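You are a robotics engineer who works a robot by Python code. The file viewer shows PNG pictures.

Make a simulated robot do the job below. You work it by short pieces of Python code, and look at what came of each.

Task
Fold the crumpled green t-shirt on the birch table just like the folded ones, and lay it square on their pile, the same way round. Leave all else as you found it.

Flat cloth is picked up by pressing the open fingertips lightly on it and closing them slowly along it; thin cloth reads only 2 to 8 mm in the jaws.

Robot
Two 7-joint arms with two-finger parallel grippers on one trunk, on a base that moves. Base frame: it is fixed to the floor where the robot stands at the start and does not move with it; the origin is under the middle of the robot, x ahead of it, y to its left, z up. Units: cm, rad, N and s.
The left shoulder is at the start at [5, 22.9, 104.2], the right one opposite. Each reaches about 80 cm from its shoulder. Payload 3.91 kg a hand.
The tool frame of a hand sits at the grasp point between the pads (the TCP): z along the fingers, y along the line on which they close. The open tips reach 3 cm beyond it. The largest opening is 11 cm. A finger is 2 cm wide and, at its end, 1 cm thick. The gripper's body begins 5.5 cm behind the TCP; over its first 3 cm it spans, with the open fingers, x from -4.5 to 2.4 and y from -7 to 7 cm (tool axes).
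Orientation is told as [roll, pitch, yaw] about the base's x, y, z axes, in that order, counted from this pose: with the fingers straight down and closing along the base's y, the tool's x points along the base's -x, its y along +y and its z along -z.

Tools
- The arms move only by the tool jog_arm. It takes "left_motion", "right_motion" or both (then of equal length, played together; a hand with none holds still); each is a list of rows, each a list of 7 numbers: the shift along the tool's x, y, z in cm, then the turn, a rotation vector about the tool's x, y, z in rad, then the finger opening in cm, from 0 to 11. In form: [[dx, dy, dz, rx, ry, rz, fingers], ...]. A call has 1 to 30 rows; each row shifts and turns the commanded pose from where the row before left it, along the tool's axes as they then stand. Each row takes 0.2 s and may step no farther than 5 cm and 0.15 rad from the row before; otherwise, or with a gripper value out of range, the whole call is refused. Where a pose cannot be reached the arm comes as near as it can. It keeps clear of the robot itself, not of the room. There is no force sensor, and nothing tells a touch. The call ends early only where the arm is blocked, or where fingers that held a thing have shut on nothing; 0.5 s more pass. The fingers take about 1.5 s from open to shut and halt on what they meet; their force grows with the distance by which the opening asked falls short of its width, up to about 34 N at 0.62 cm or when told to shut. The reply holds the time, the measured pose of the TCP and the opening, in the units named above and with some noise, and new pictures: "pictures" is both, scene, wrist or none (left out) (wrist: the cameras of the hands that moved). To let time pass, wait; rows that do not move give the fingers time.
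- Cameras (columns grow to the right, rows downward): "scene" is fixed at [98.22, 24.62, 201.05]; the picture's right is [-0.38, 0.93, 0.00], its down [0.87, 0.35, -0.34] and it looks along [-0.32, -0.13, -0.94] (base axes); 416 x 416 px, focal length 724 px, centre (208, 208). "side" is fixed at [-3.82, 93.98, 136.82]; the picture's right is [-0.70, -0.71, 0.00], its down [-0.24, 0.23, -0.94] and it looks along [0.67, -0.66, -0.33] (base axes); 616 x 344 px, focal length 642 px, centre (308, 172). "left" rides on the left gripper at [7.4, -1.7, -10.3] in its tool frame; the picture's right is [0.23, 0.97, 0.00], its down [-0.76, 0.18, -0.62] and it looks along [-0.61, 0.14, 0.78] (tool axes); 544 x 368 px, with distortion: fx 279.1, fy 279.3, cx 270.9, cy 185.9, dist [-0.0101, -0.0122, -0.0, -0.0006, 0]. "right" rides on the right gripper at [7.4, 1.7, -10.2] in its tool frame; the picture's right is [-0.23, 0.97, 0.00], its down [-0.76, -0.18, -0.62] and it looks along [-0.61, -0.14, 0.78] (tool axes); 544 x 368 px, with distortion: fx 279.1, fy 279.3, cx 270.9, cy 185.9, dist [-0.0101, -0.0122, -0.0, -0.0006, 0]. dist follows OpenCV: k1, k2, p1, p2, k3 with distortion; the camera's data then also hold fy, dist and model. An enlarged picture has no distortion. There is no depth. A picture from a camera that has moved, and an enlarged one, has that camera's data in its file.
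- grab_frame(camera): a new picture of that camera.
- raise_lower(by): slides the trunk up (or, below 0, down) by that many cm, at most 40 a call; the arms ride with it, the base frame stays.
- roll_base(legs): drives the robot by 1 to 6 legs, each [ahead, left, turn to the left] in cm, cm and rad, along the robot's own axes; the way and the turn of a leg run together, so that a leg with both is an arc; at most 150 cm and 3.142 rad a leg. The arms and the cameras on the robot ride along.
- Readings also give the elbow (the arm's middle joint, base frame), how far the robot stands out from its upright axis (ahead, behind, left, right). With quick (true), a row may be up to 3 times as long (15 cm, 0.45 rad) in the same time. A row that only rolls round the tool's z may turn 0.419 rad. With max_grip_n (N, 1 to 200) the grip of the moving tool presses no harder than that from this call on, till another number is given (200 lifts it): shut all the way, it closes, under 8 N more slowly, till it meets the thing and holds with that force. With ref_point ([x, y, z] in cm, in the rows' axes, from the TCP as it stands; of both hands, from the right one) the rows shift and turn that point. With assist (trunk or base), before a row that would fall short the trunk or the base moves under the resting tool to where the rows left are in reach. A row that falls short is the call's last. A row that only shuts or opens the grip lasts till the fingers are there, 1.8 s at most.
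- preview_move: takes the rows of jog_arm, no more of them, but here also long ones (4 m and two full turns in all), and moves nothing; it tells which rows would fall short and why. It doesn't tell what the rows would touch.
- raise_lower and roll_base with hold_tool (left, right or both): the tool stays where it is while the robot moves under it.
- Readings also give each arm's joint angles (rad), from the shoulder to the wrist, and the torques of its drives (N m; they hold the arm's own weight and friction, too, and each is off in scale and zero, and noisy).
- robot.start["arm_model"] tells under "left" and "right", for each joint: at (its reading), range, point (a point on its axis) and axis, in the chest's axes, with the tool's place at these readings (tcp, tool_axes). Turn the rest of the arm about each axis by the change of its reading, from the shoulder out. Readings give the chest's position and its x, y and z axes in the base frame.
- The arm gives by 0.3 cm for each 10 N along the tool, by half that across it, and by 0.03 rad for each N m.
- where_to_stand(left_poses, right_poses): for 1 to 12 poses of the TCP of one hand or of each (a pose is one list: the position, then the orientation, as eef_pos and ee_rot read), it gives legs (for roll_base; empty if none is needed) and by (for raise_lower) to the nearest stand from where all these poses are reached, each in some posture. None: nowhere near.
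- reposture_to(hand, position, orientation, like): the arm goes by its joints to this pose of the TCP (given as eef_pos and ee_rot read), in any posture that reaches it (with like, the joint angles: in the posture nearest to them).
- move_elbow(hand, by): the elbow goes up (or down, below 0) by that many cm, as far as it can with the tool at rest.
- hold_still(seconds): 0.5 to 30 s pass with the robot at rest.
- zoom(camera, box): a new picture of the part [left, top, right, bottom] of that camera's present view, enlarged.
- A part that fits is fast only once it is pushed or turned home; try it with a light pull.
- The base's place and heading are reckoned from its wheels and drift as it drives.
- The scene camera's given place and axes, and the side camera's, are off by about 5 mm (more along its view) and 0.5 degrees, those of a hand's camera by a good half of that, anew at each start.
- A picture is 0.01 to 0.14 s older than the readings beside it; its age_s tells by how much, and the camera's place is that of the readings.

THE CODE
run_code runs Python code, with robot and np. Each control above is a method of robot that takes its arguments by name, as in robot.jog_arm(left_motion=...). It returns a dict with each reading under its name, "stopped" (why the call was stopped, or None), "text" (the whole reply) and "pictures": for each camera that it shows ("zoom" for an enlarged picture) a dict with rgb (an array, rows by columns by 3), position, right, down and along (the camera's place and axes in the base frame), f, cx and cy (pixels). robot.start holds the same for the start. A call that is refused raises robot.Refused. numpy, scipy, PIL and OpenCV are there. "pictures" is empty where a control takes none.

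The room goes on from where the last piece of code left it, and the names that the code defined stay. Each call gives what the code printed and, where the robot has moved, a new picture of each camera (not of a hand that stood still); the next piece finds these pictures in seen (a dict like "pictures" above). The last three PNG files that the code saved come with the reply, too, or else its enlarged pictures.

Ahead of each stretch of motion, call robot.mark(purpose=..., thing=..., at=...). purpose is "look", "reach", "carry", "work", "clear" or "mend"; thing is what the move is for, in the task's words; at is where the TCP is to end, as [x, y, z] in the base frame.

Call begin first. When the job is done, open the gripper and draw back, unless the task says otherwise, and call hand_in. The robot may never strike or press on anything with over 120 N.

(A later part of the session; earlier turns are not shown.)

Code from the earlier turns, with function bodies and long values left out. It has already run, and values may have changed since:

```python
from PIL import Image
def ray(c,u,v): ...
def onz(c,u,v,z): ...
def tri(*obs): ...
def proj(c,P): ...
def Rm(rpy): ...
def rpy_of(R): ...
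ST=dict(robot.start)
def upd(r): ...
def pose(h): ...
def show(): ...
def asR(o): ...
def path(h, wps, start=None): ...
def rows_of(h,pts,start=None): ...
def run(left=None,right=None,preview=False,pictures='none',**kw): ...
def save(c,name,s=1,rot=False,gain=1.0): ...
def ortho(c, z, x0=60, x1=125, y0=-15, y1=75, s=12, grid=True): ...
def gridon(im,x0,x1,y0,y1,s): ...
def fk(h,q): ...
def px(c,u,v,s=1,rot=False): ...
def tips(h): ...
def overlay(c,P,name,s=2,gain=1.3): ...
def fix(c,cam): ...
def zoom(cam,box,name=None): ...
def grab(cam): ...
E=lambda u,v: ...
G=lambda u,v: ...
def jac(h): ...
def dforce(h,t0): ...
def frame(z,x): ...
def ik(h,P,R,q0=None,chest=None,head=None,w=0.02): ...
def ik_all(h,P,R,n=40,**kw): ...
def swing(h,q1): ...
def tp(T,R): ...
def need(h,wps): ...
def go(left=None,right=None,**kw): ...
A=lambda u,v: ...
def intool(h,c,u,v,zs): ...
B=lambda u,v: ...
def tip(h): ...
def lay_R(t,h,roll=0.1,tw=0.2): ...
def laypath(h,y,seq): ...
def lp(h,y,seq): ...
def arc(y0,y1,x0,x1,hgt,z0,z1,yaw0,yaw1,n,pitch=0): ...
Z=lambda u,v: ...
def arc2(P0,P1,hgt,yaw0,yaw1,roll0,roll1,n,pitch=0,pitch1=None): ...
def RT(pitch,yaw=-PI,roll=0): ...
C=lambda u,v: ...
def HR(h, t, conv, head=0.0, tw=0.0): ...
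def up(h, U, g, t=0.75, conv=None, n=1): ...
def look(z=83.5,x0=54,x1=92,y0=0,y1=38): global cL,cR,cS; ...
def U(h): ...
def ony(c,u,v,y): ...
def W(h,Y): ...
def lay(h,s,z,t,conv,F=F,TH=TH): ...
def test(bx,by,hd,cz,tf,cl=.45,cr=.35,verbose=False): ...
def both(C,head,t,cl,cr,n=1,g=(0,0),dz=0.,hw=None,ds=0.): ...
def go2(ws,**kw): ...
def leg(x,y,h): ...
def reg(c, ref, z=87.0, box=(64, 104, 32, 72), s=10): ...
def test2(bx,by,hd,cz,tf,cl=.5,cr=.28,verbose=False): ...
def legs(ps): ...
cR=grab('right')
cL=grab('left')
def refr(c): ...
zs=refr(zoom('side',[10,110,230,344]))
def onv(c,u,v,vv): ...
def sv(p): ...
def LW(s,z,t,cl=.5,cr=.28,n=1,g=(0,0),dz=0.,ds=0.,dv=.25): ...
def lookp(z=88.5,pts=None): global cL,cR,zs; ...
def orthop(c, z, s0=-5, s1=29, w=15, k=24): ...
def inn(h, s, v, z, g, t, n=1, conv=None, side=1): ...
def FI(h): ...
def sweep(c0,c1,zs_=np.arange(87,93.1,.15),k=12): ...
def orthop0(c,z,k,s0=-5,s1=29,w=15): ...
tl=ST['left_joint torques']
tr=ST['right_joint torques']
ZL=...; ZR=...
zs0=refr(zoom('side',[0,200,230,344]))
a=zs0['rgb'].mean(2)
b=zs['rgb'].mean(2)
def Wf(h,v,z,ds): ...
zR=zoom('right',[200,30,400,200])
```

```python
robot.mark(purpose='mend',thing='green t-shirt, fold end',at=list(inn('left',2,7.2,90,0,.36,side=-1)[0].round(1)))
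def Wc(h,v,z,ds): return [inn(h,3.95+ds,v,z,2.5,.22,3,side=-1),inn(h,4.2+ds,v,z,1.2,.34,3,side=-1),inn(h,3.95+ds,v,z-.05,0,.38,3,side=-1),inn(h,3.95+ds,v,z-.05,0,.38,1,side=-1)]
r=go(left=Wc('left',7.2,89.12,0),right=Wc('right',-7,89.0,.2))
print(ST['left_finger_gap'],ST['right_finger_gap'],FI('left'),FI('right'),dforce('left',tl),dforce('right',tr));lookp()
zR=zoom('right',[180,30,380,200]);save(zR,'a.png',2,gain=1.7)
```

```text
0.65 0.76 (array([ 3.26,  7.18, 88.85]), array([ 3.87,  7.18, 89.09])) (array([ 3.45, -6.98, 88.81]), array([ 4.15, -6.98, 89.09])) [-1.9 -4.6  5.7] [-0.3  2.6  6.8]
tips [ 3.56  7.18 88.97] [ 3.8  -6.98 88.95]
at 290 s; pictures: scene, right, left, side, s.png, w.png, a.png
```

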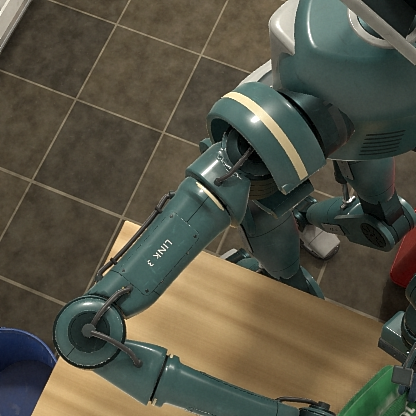

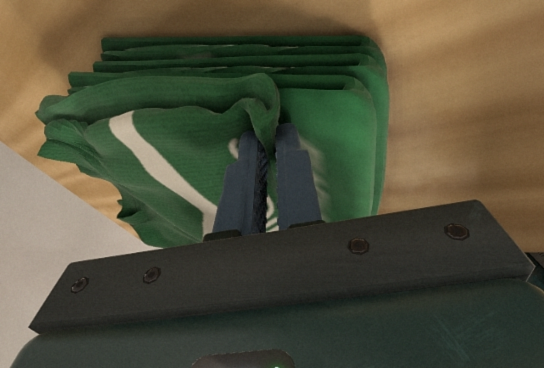

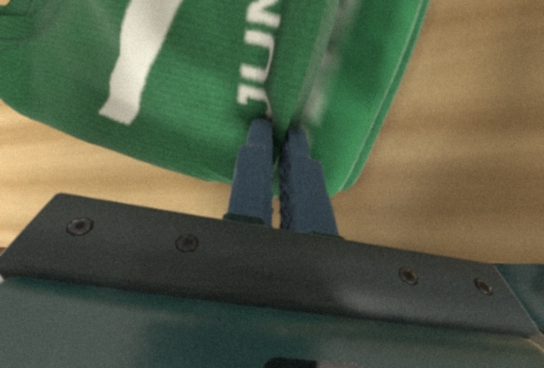

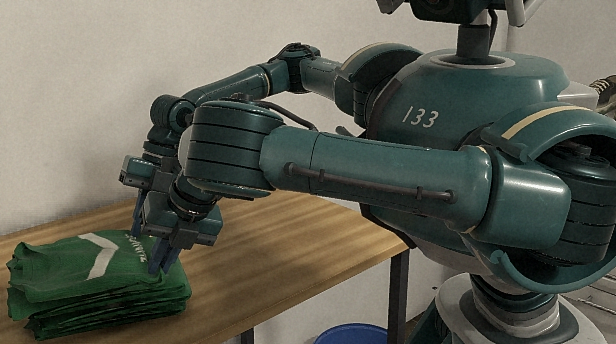

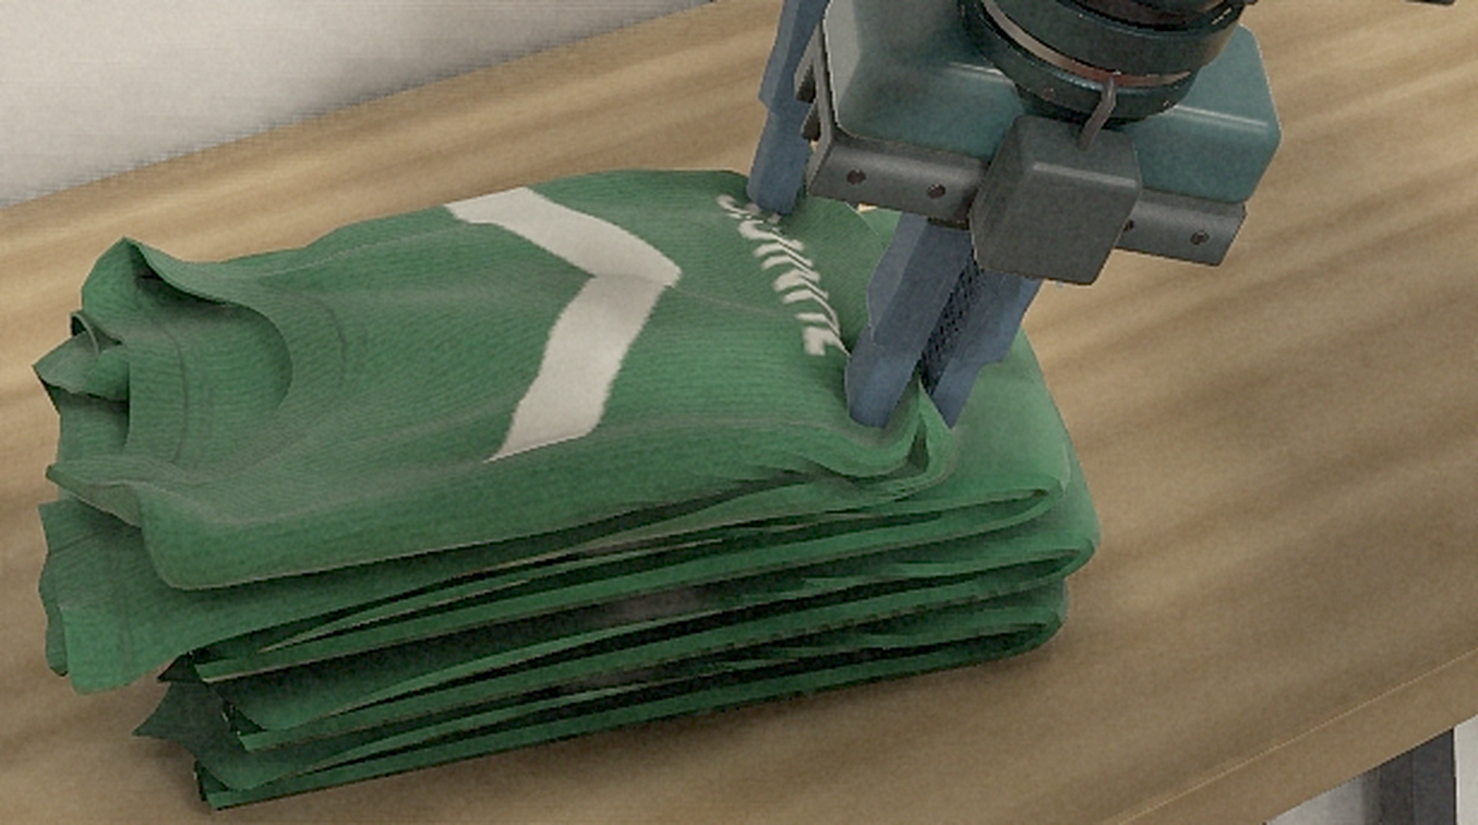

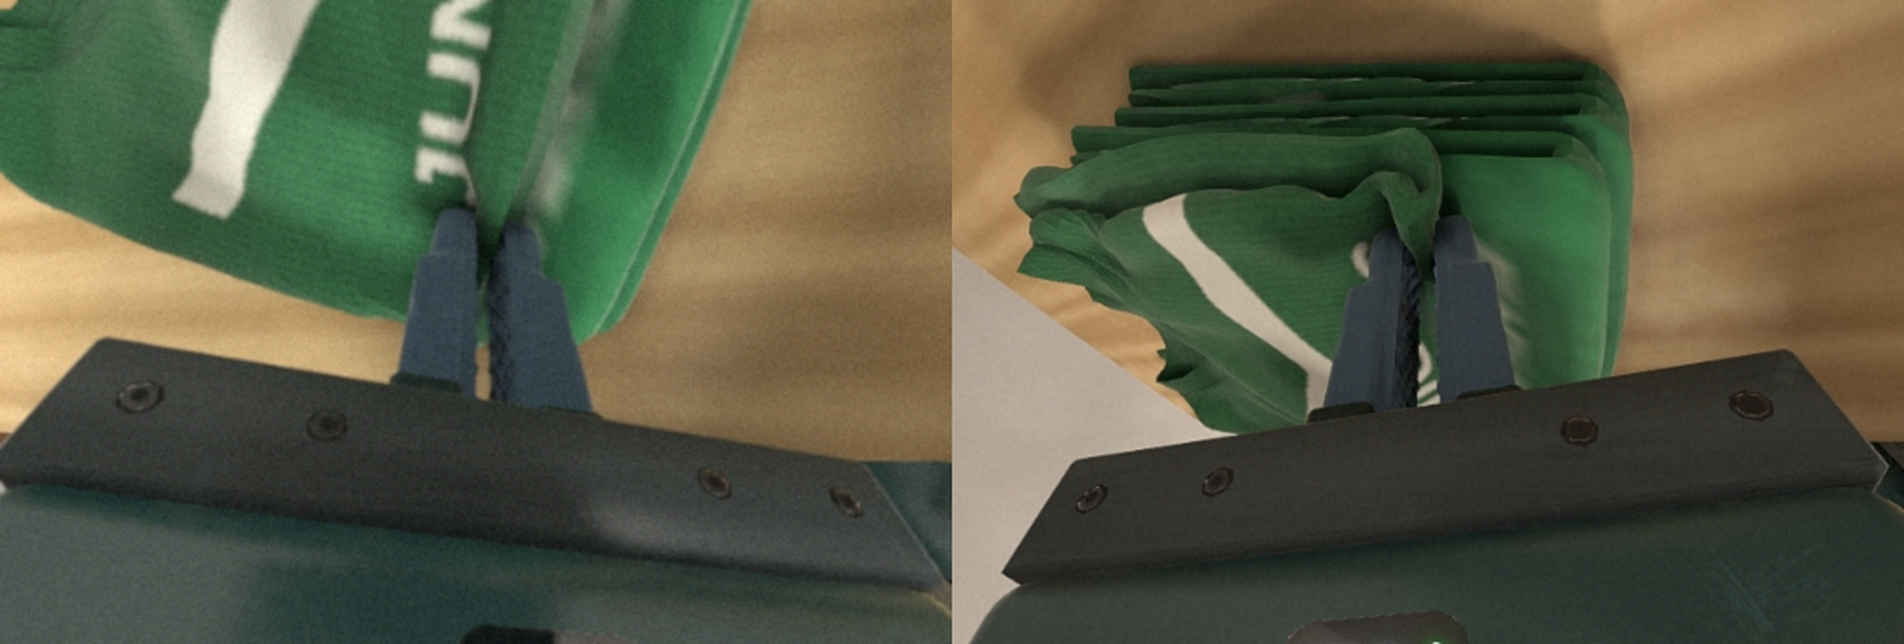

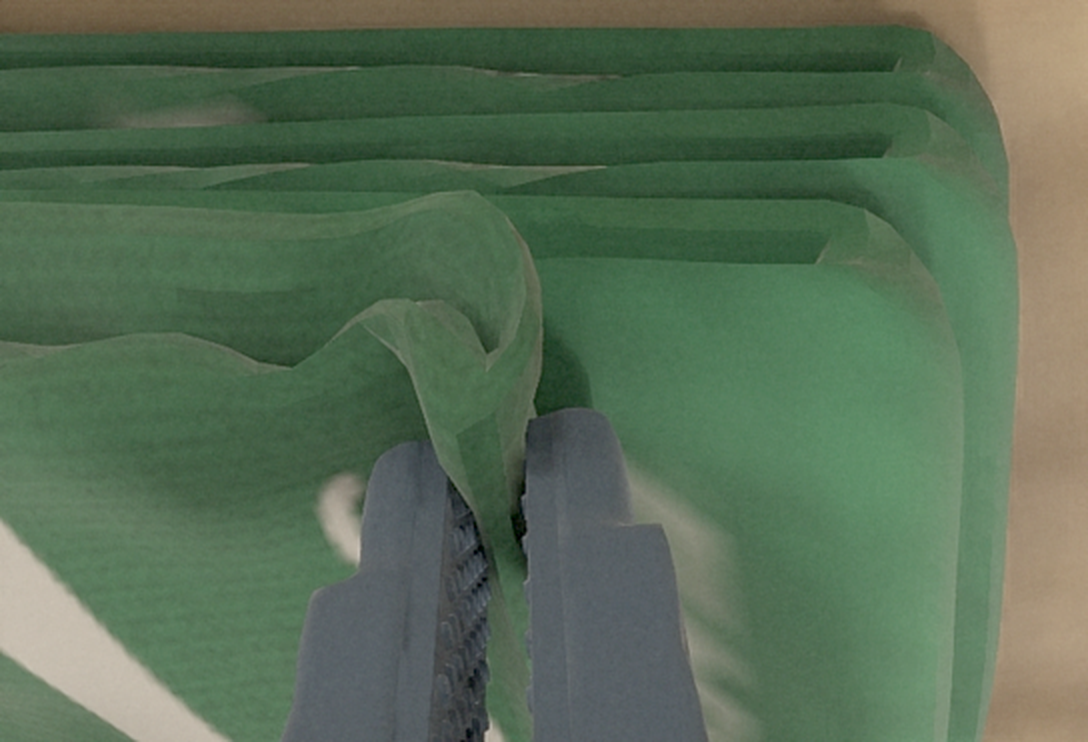

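```python
zs0=zs
def Wp(h,v,ds): return [inn(h,3.8+ds,v,90.0,0,.4,2,side=-1),inn(h,2.0+ds,v-.15,90.0,0,.45,5,side=-1)]
r=go(left=Wp('left',7.2,0),right=Wp('right',-7,.15))
print(ST['left_finger_gap'],ST['right_finger_gap'],FI('left'),FI('right'));lookp()
a=zs0['rgb'].mean(2);b=zs['rgb'].mean(2)
Image.fromarray(np.hstack([orthop(cL,89.),orthop(cR,89.)])).save('a.png')
```

```text
0.61 0.72 (array([ 1.63,  7.04, 89.71]), array([ 2.18,  7.04, 89.98])) (array([ 1.71, -7.19, 89.44]), array([ 2.36, -7.19, 89.75]))
tips [ 1.9   7.04 89.85] [ 2.04 -7.19 89.59]
at 293 s; pictures: scene, right, left, side, s.png, w.png, a.png
```

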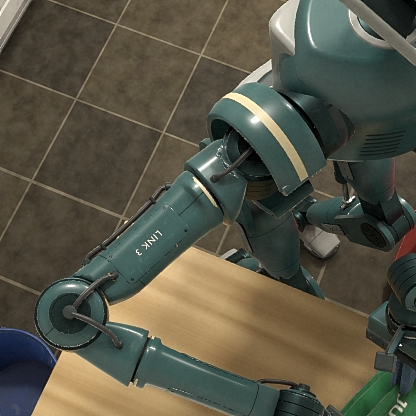

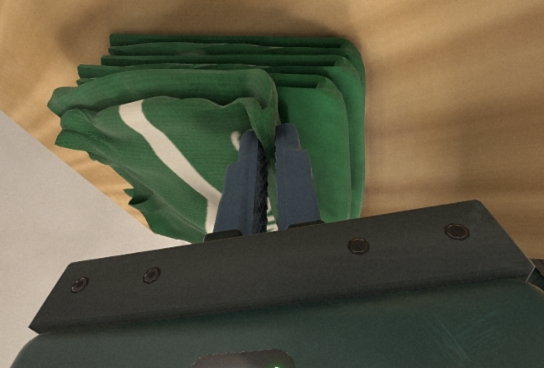

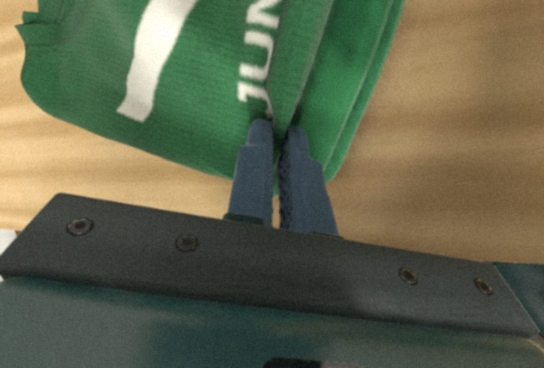

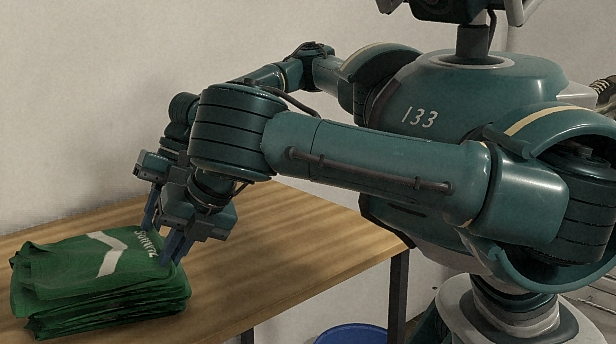

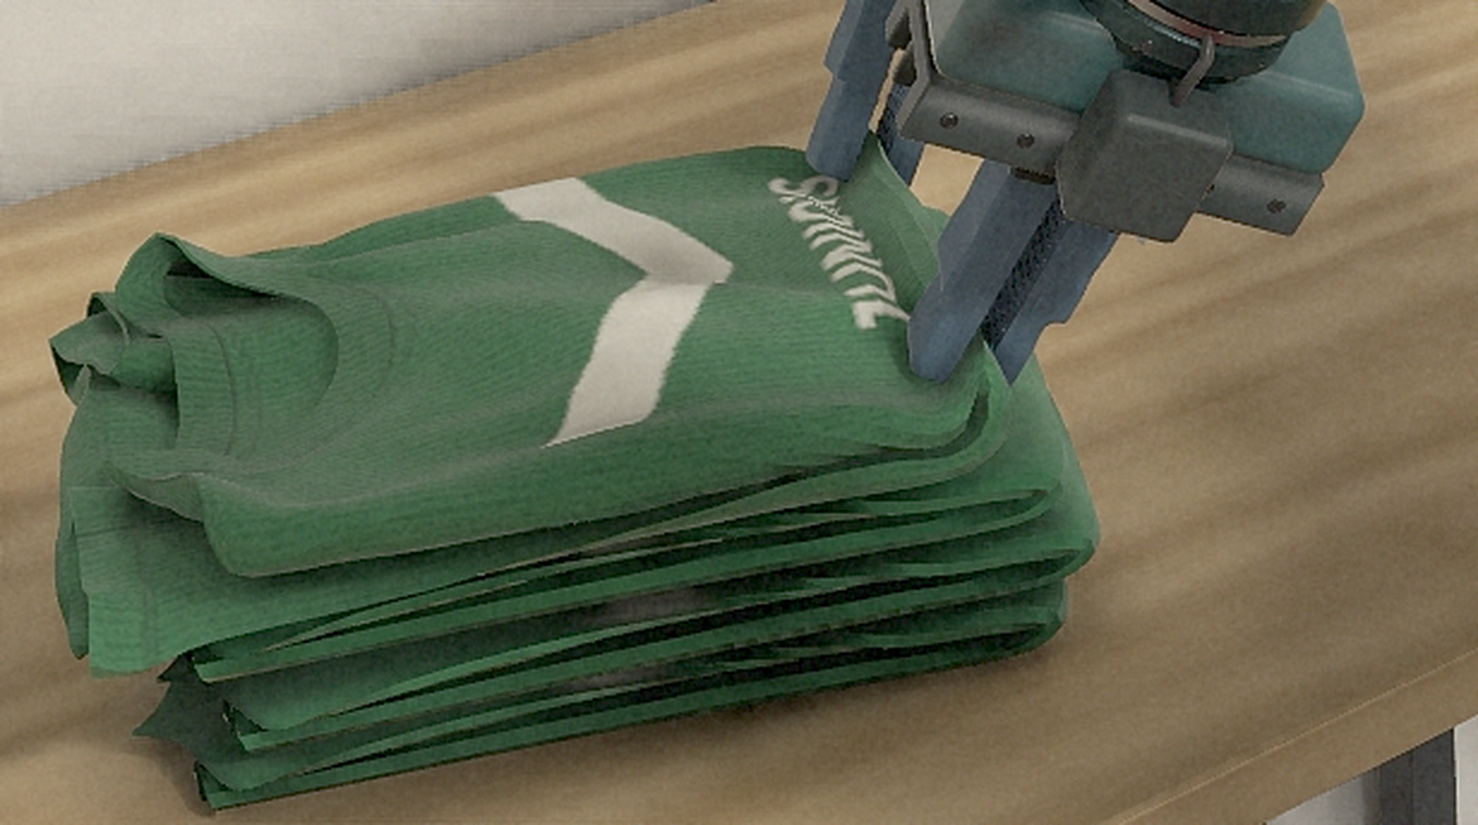

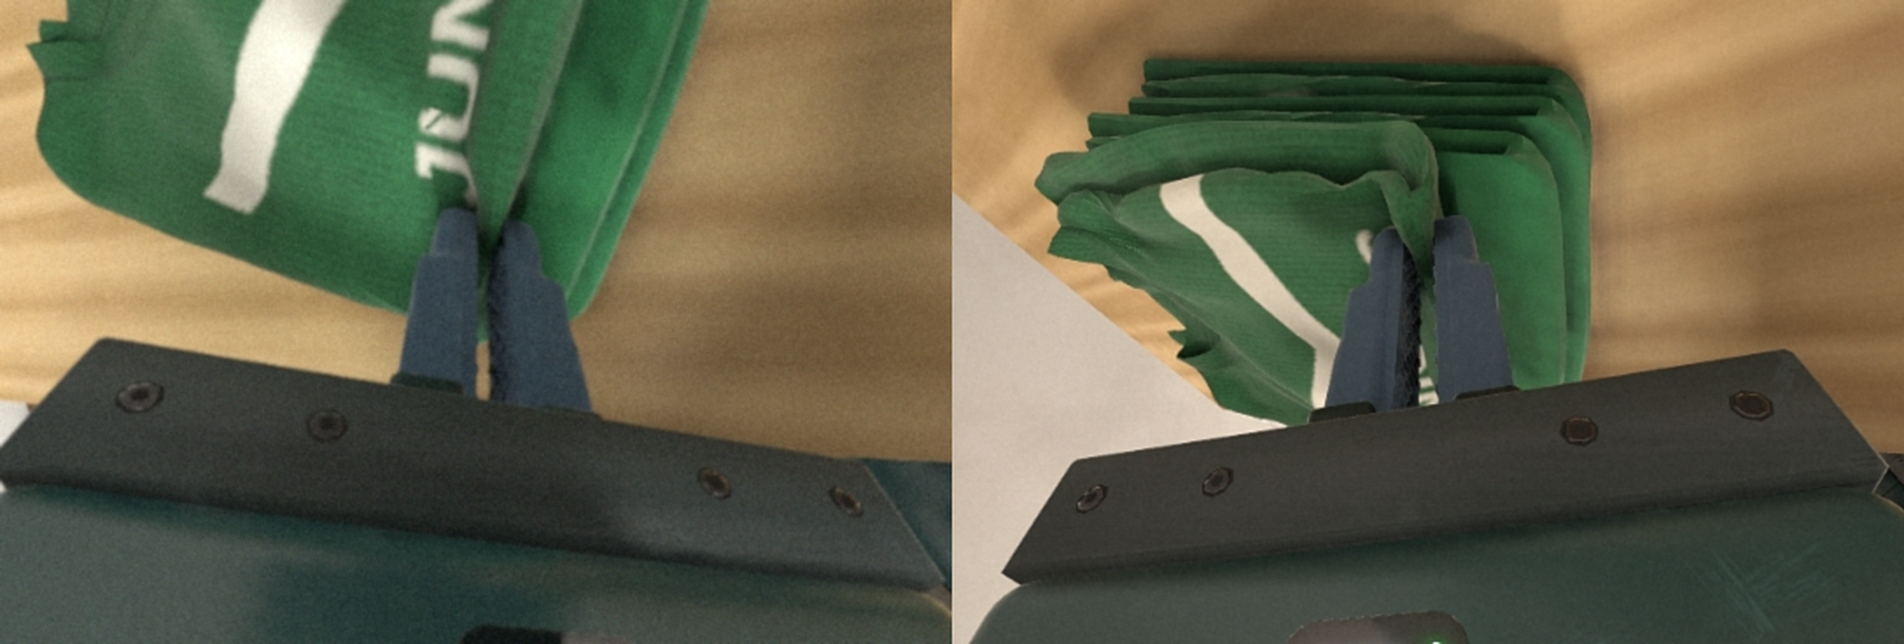

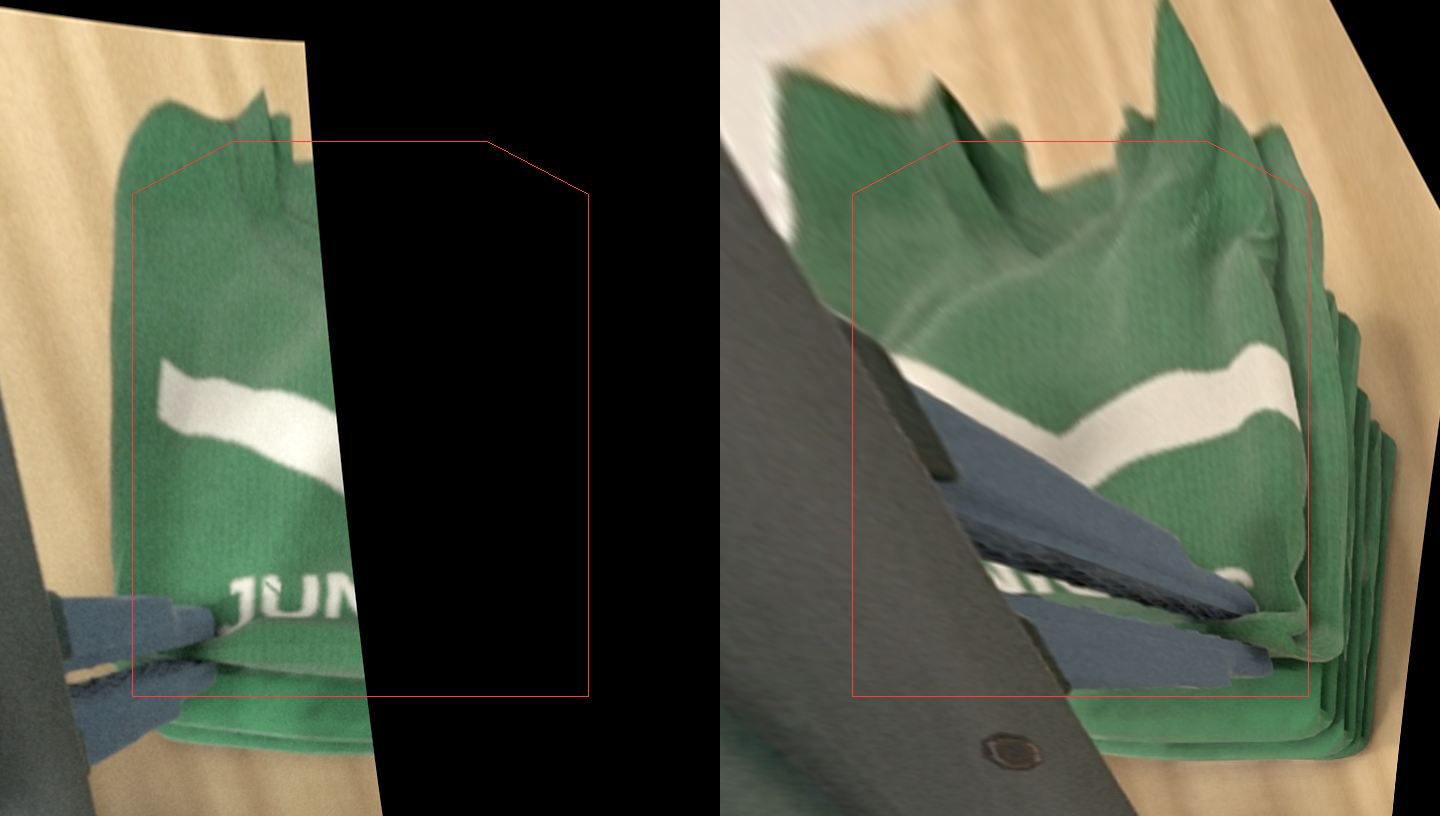

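```python
zs0=zs
def Wp(h,v,ds): return [inn(h,1.0+ds,v,91.3,0,.5,5,side=-1)]
r=go(left=Wp('left',7.05,0),right=Wp('right',-7.15,.1))
print(ST['left_finger_gap'],ST['right_finger_gap'],FI('left'),FI('right'));lookp()
```

```text
0.61 0.68 (array([ 0.48,  7.05, 90.99]), array([ 1.02,  7.05, 91.28])) (array([ 0.57, -7.17, 90.92]), array([ 1.17, -7.17, 91.24]))
tips [ 0.75  7.05 91.14] [ 0.87 -7.17 91.08]
at 295 s; pictures: scene, right, left, side, s.png, w.png
```

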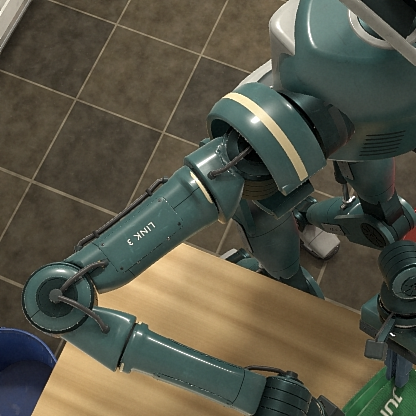

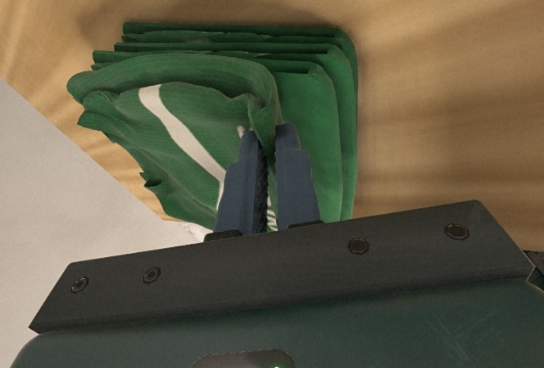

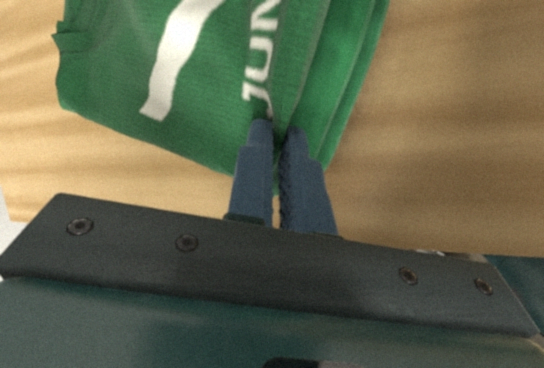

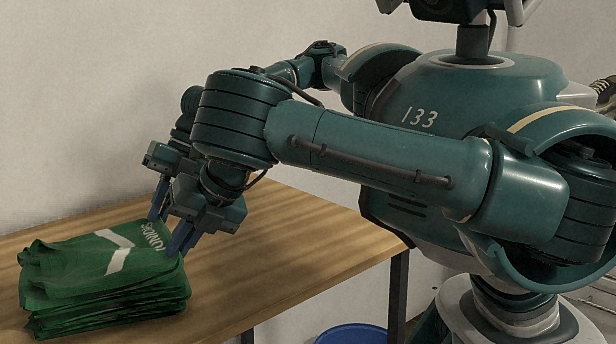

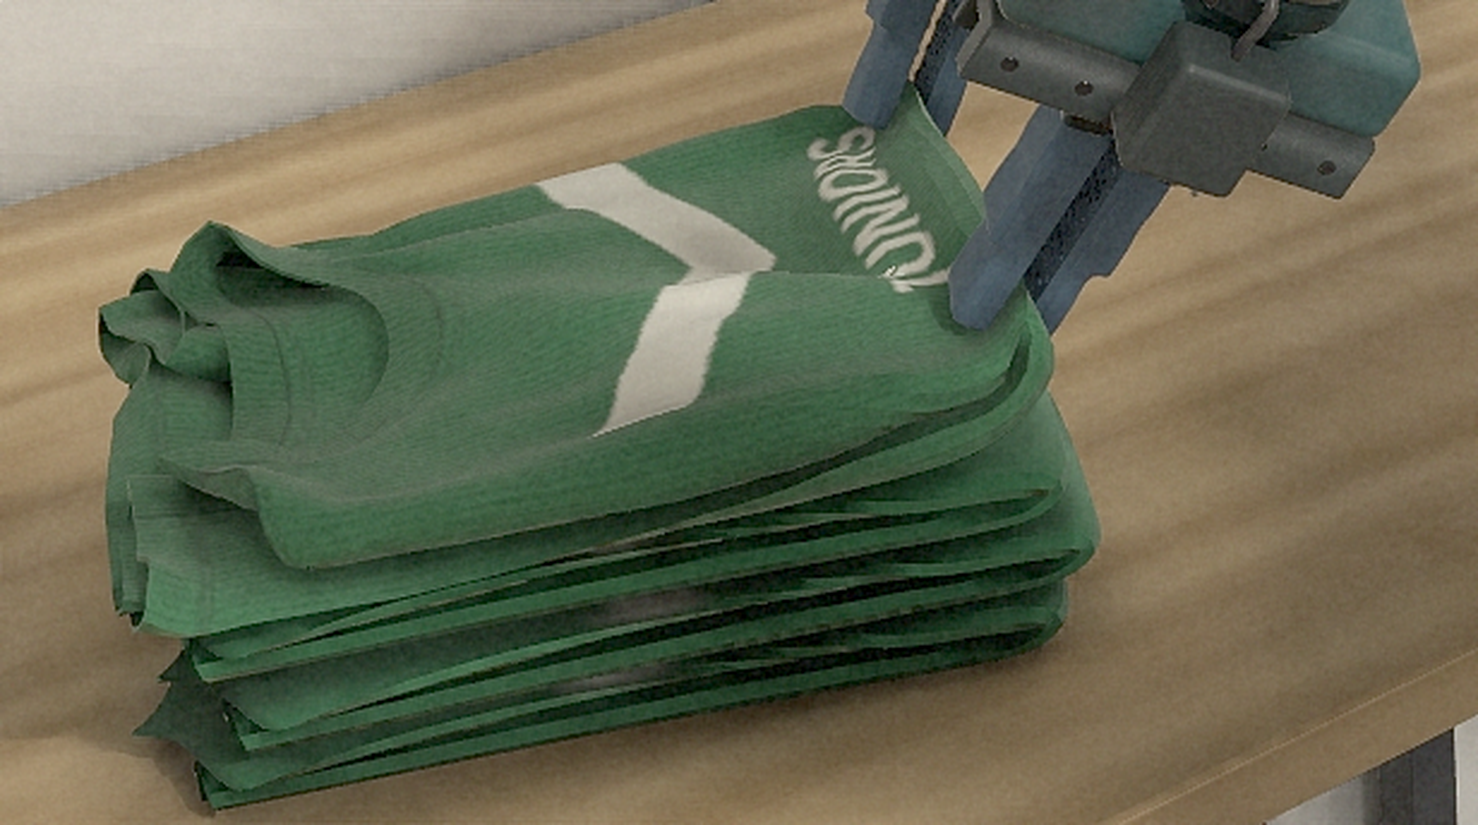

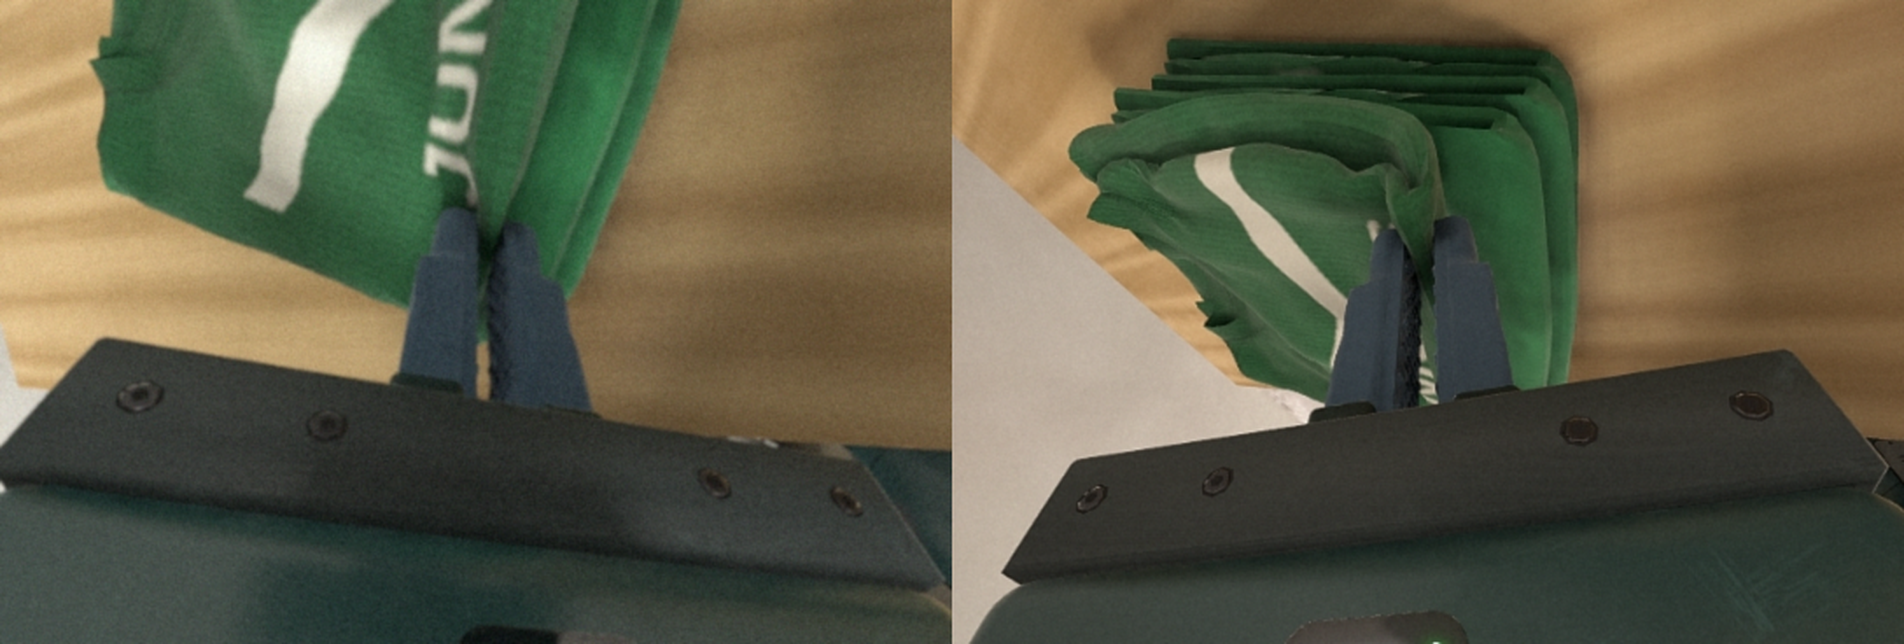

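```python
def Wr_(h,v,ds): return [inn(h,1.1+ds,v,89.7,0,.5,3,side=-1),inn(h,1.6+ds,v,90.2,2,.45,2,side=-1),inn(h,2.2+ds,v,91.3,4,.35,2,side=-1),inn(h,3+ds,v,95.5,4,.2,2,side=-1)]
robot.mark(purpose='clear',thing='green t-shirt, fold end',at=list(Wr_('left',7,0)[-1][0].round(1)))
r=go(left=Wr_('left',7.05,0),right=Wr_('right',-7.15,.1));show();lookp()
Image.fromarray(np.hstack([orthop(cL,90.),orthop(cR,90.)])).save('a.png')
```

```text
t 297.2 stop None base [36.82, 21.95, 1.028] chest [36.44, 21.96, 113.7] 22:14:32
left [74.04, 44.43, 97.92] [-0.21, 0.325, 2.675] gap 4.03 q [1.813, -0.208, -1.737, 1.47, -1.59, 1.107, 0.264] el [41.51, 58.69, 120.51]
right [88.57, 38.46, 98.08] [-0.208, -0.145, 2.784] gap 4.03 q [1.63, 1.44, -1.543, 1.984, -1.47, 1.401, 1.946] el [87.92, 3.89, 114.09]
tips [ 1.04  7.15 95.14] [ 1.18 -7.14 95.18]
at 297 s; pictures: scene, right, left, side, s.png, w.png, a.png
```

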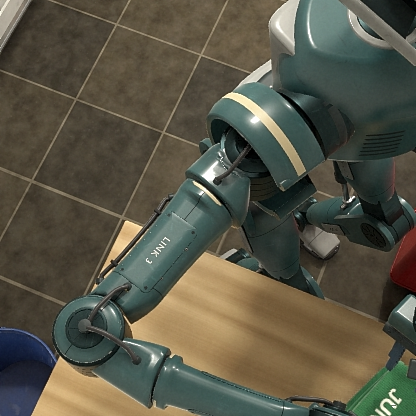

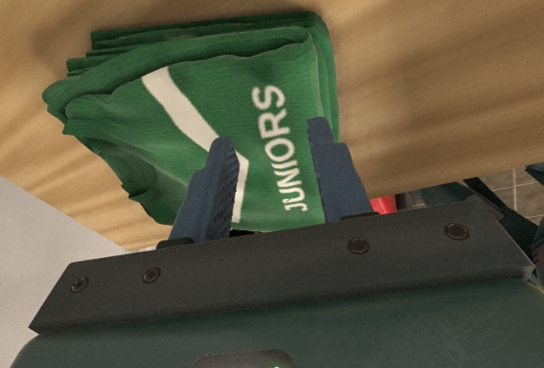

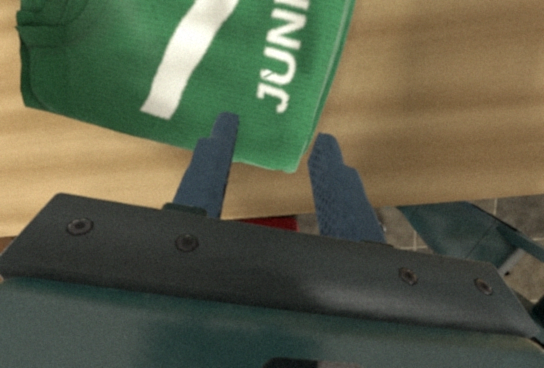

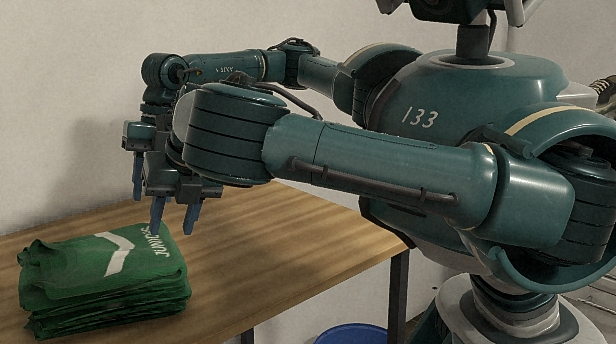

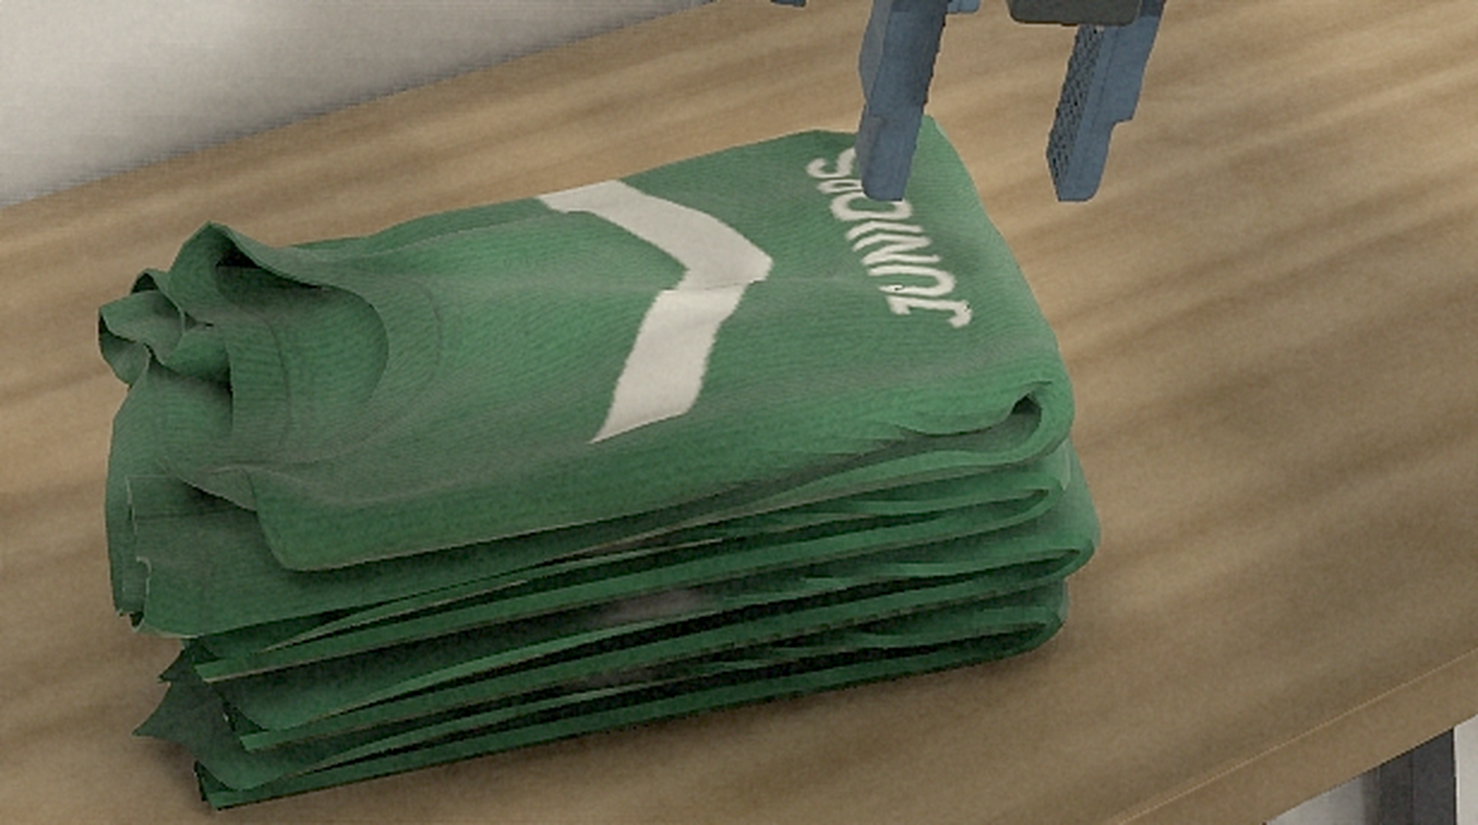

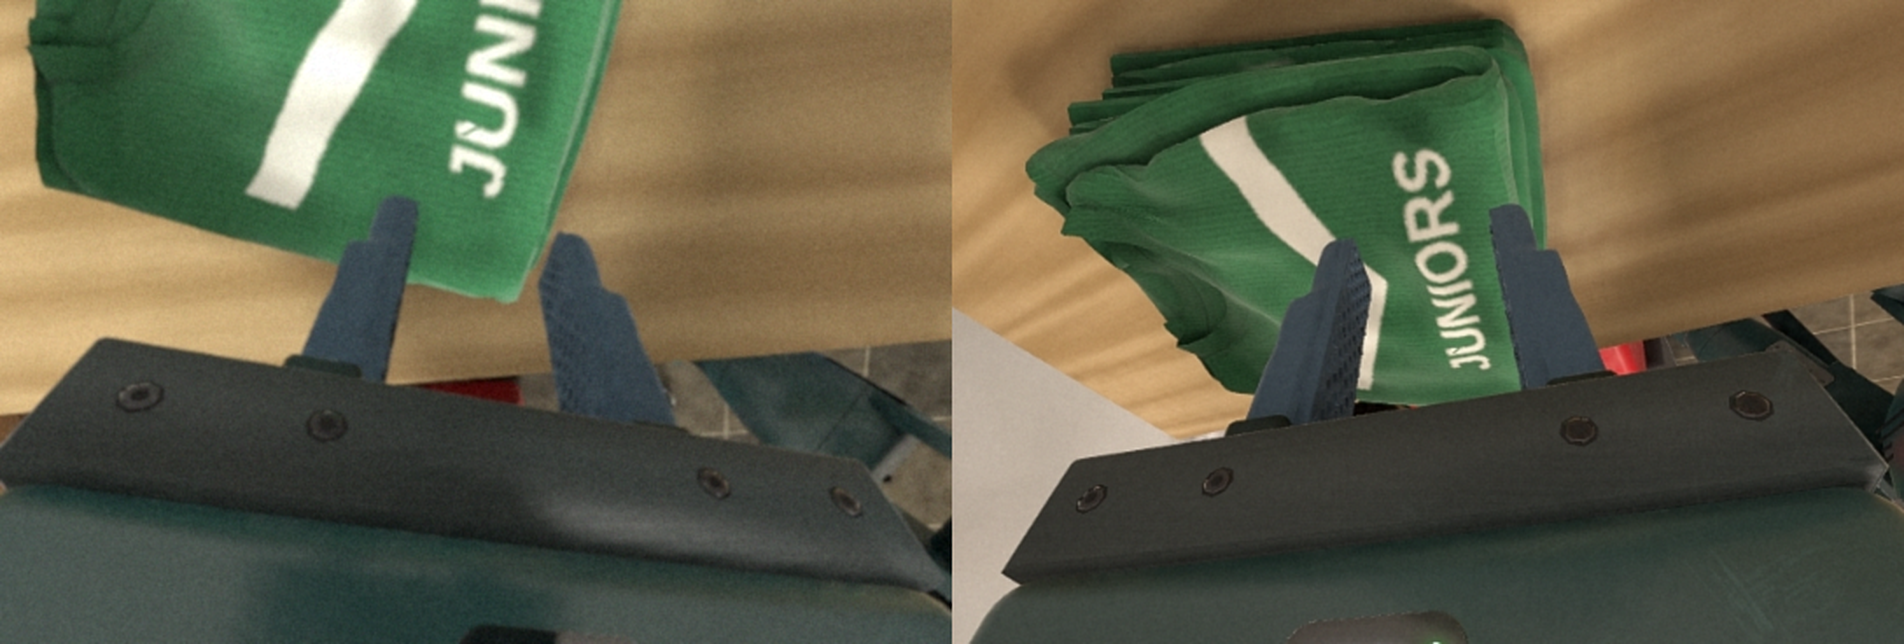

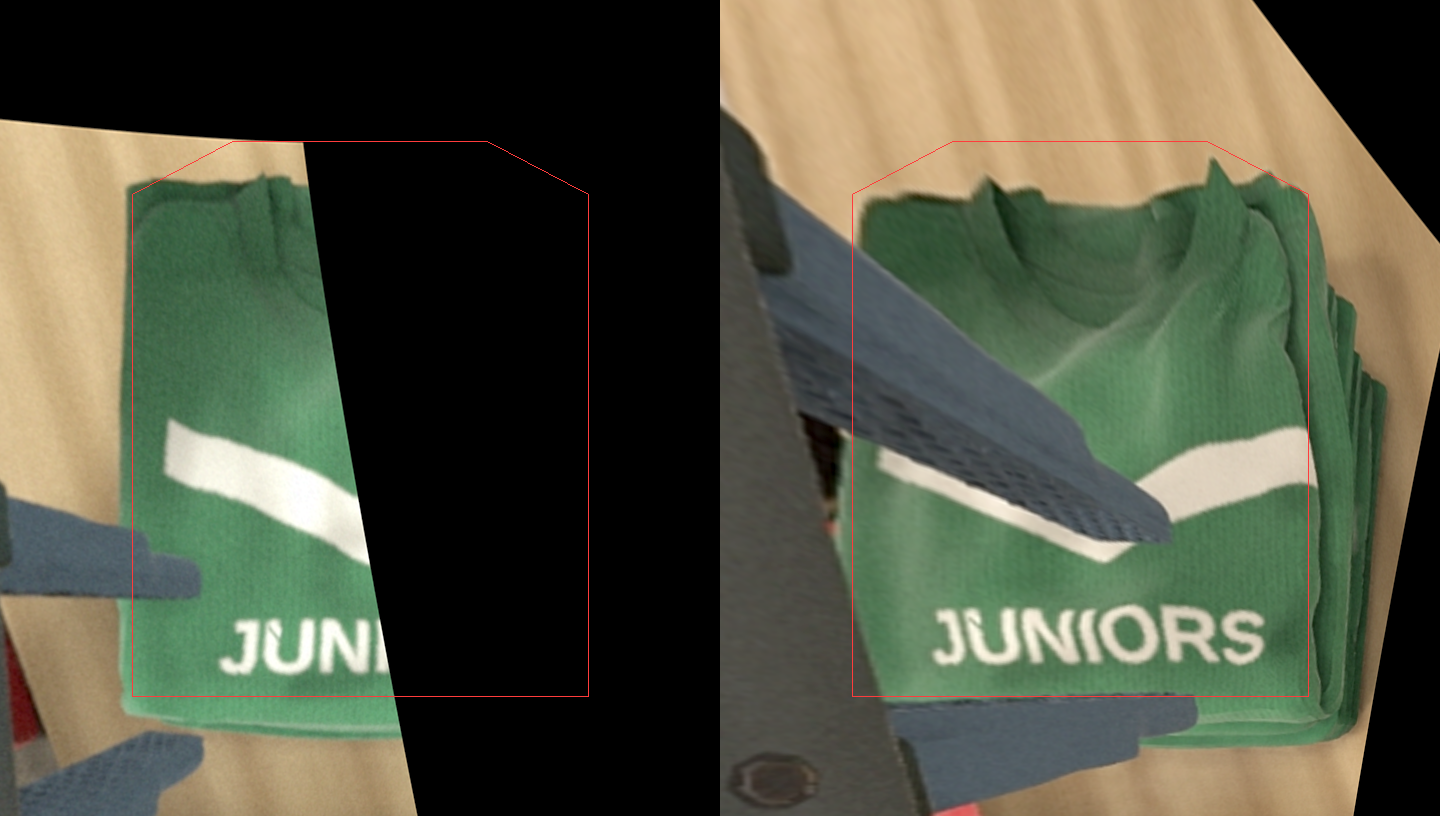

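```python
CV={'left':.42,'right':.15}
Wl=[inn('left',12.5,7.4,95,3,.05,4),inn('left',14,7.4,91.3,3,0,2)];Wr=[inn('right',12.5,-6.8,95,3,.05,4),inn('right',14,-6.8,91.8,3,0,2)]
go(left=Wl+[inn('left',14,7.4,89,3,0,2),inn('left',16,7.4,89,3,0,2)],right=Wr+[inn('right',14,-6.8,89,3,0,2),inn('right',16,-7.8,89,3,0,2)],preview=True)
robot.mark(purpose='work',thing='green t-shirt, smooth the shoulders',at=list(inn('left',15.7,7.4,89.2,3,0)[0].round(1)))
r=go(left=Wl,right=Wr)
tl=ST['left_joint torques'];tr=ST['right_joint torques']
ZL,ZR=89.25,88.95
r=go(left=[inn('left',14,7.4,ZL,3,0,3)],right=[inn('right',14,-6.8,ZR,3,0,3)])
print(FI('left'),FI('right'),dforce('left',tl),dforce('right',tr));lookp()
```

```text
every row is in reach
(array([14.13,  7.37, 89.3 ]), array([17.06,  7.36, 89.3 ])) (array([14.07, -6.79, 89.08]), array([17.  , -6.8 , 89.08])) [-0.9  0.6  2.2] [-0.9 -1.4  2.4]
tips [15.59  7.36 89.3 ] [15.53 -6.79 89.08]
at 300 s; pictures: scene, right, left, side, s.png, w.png
```

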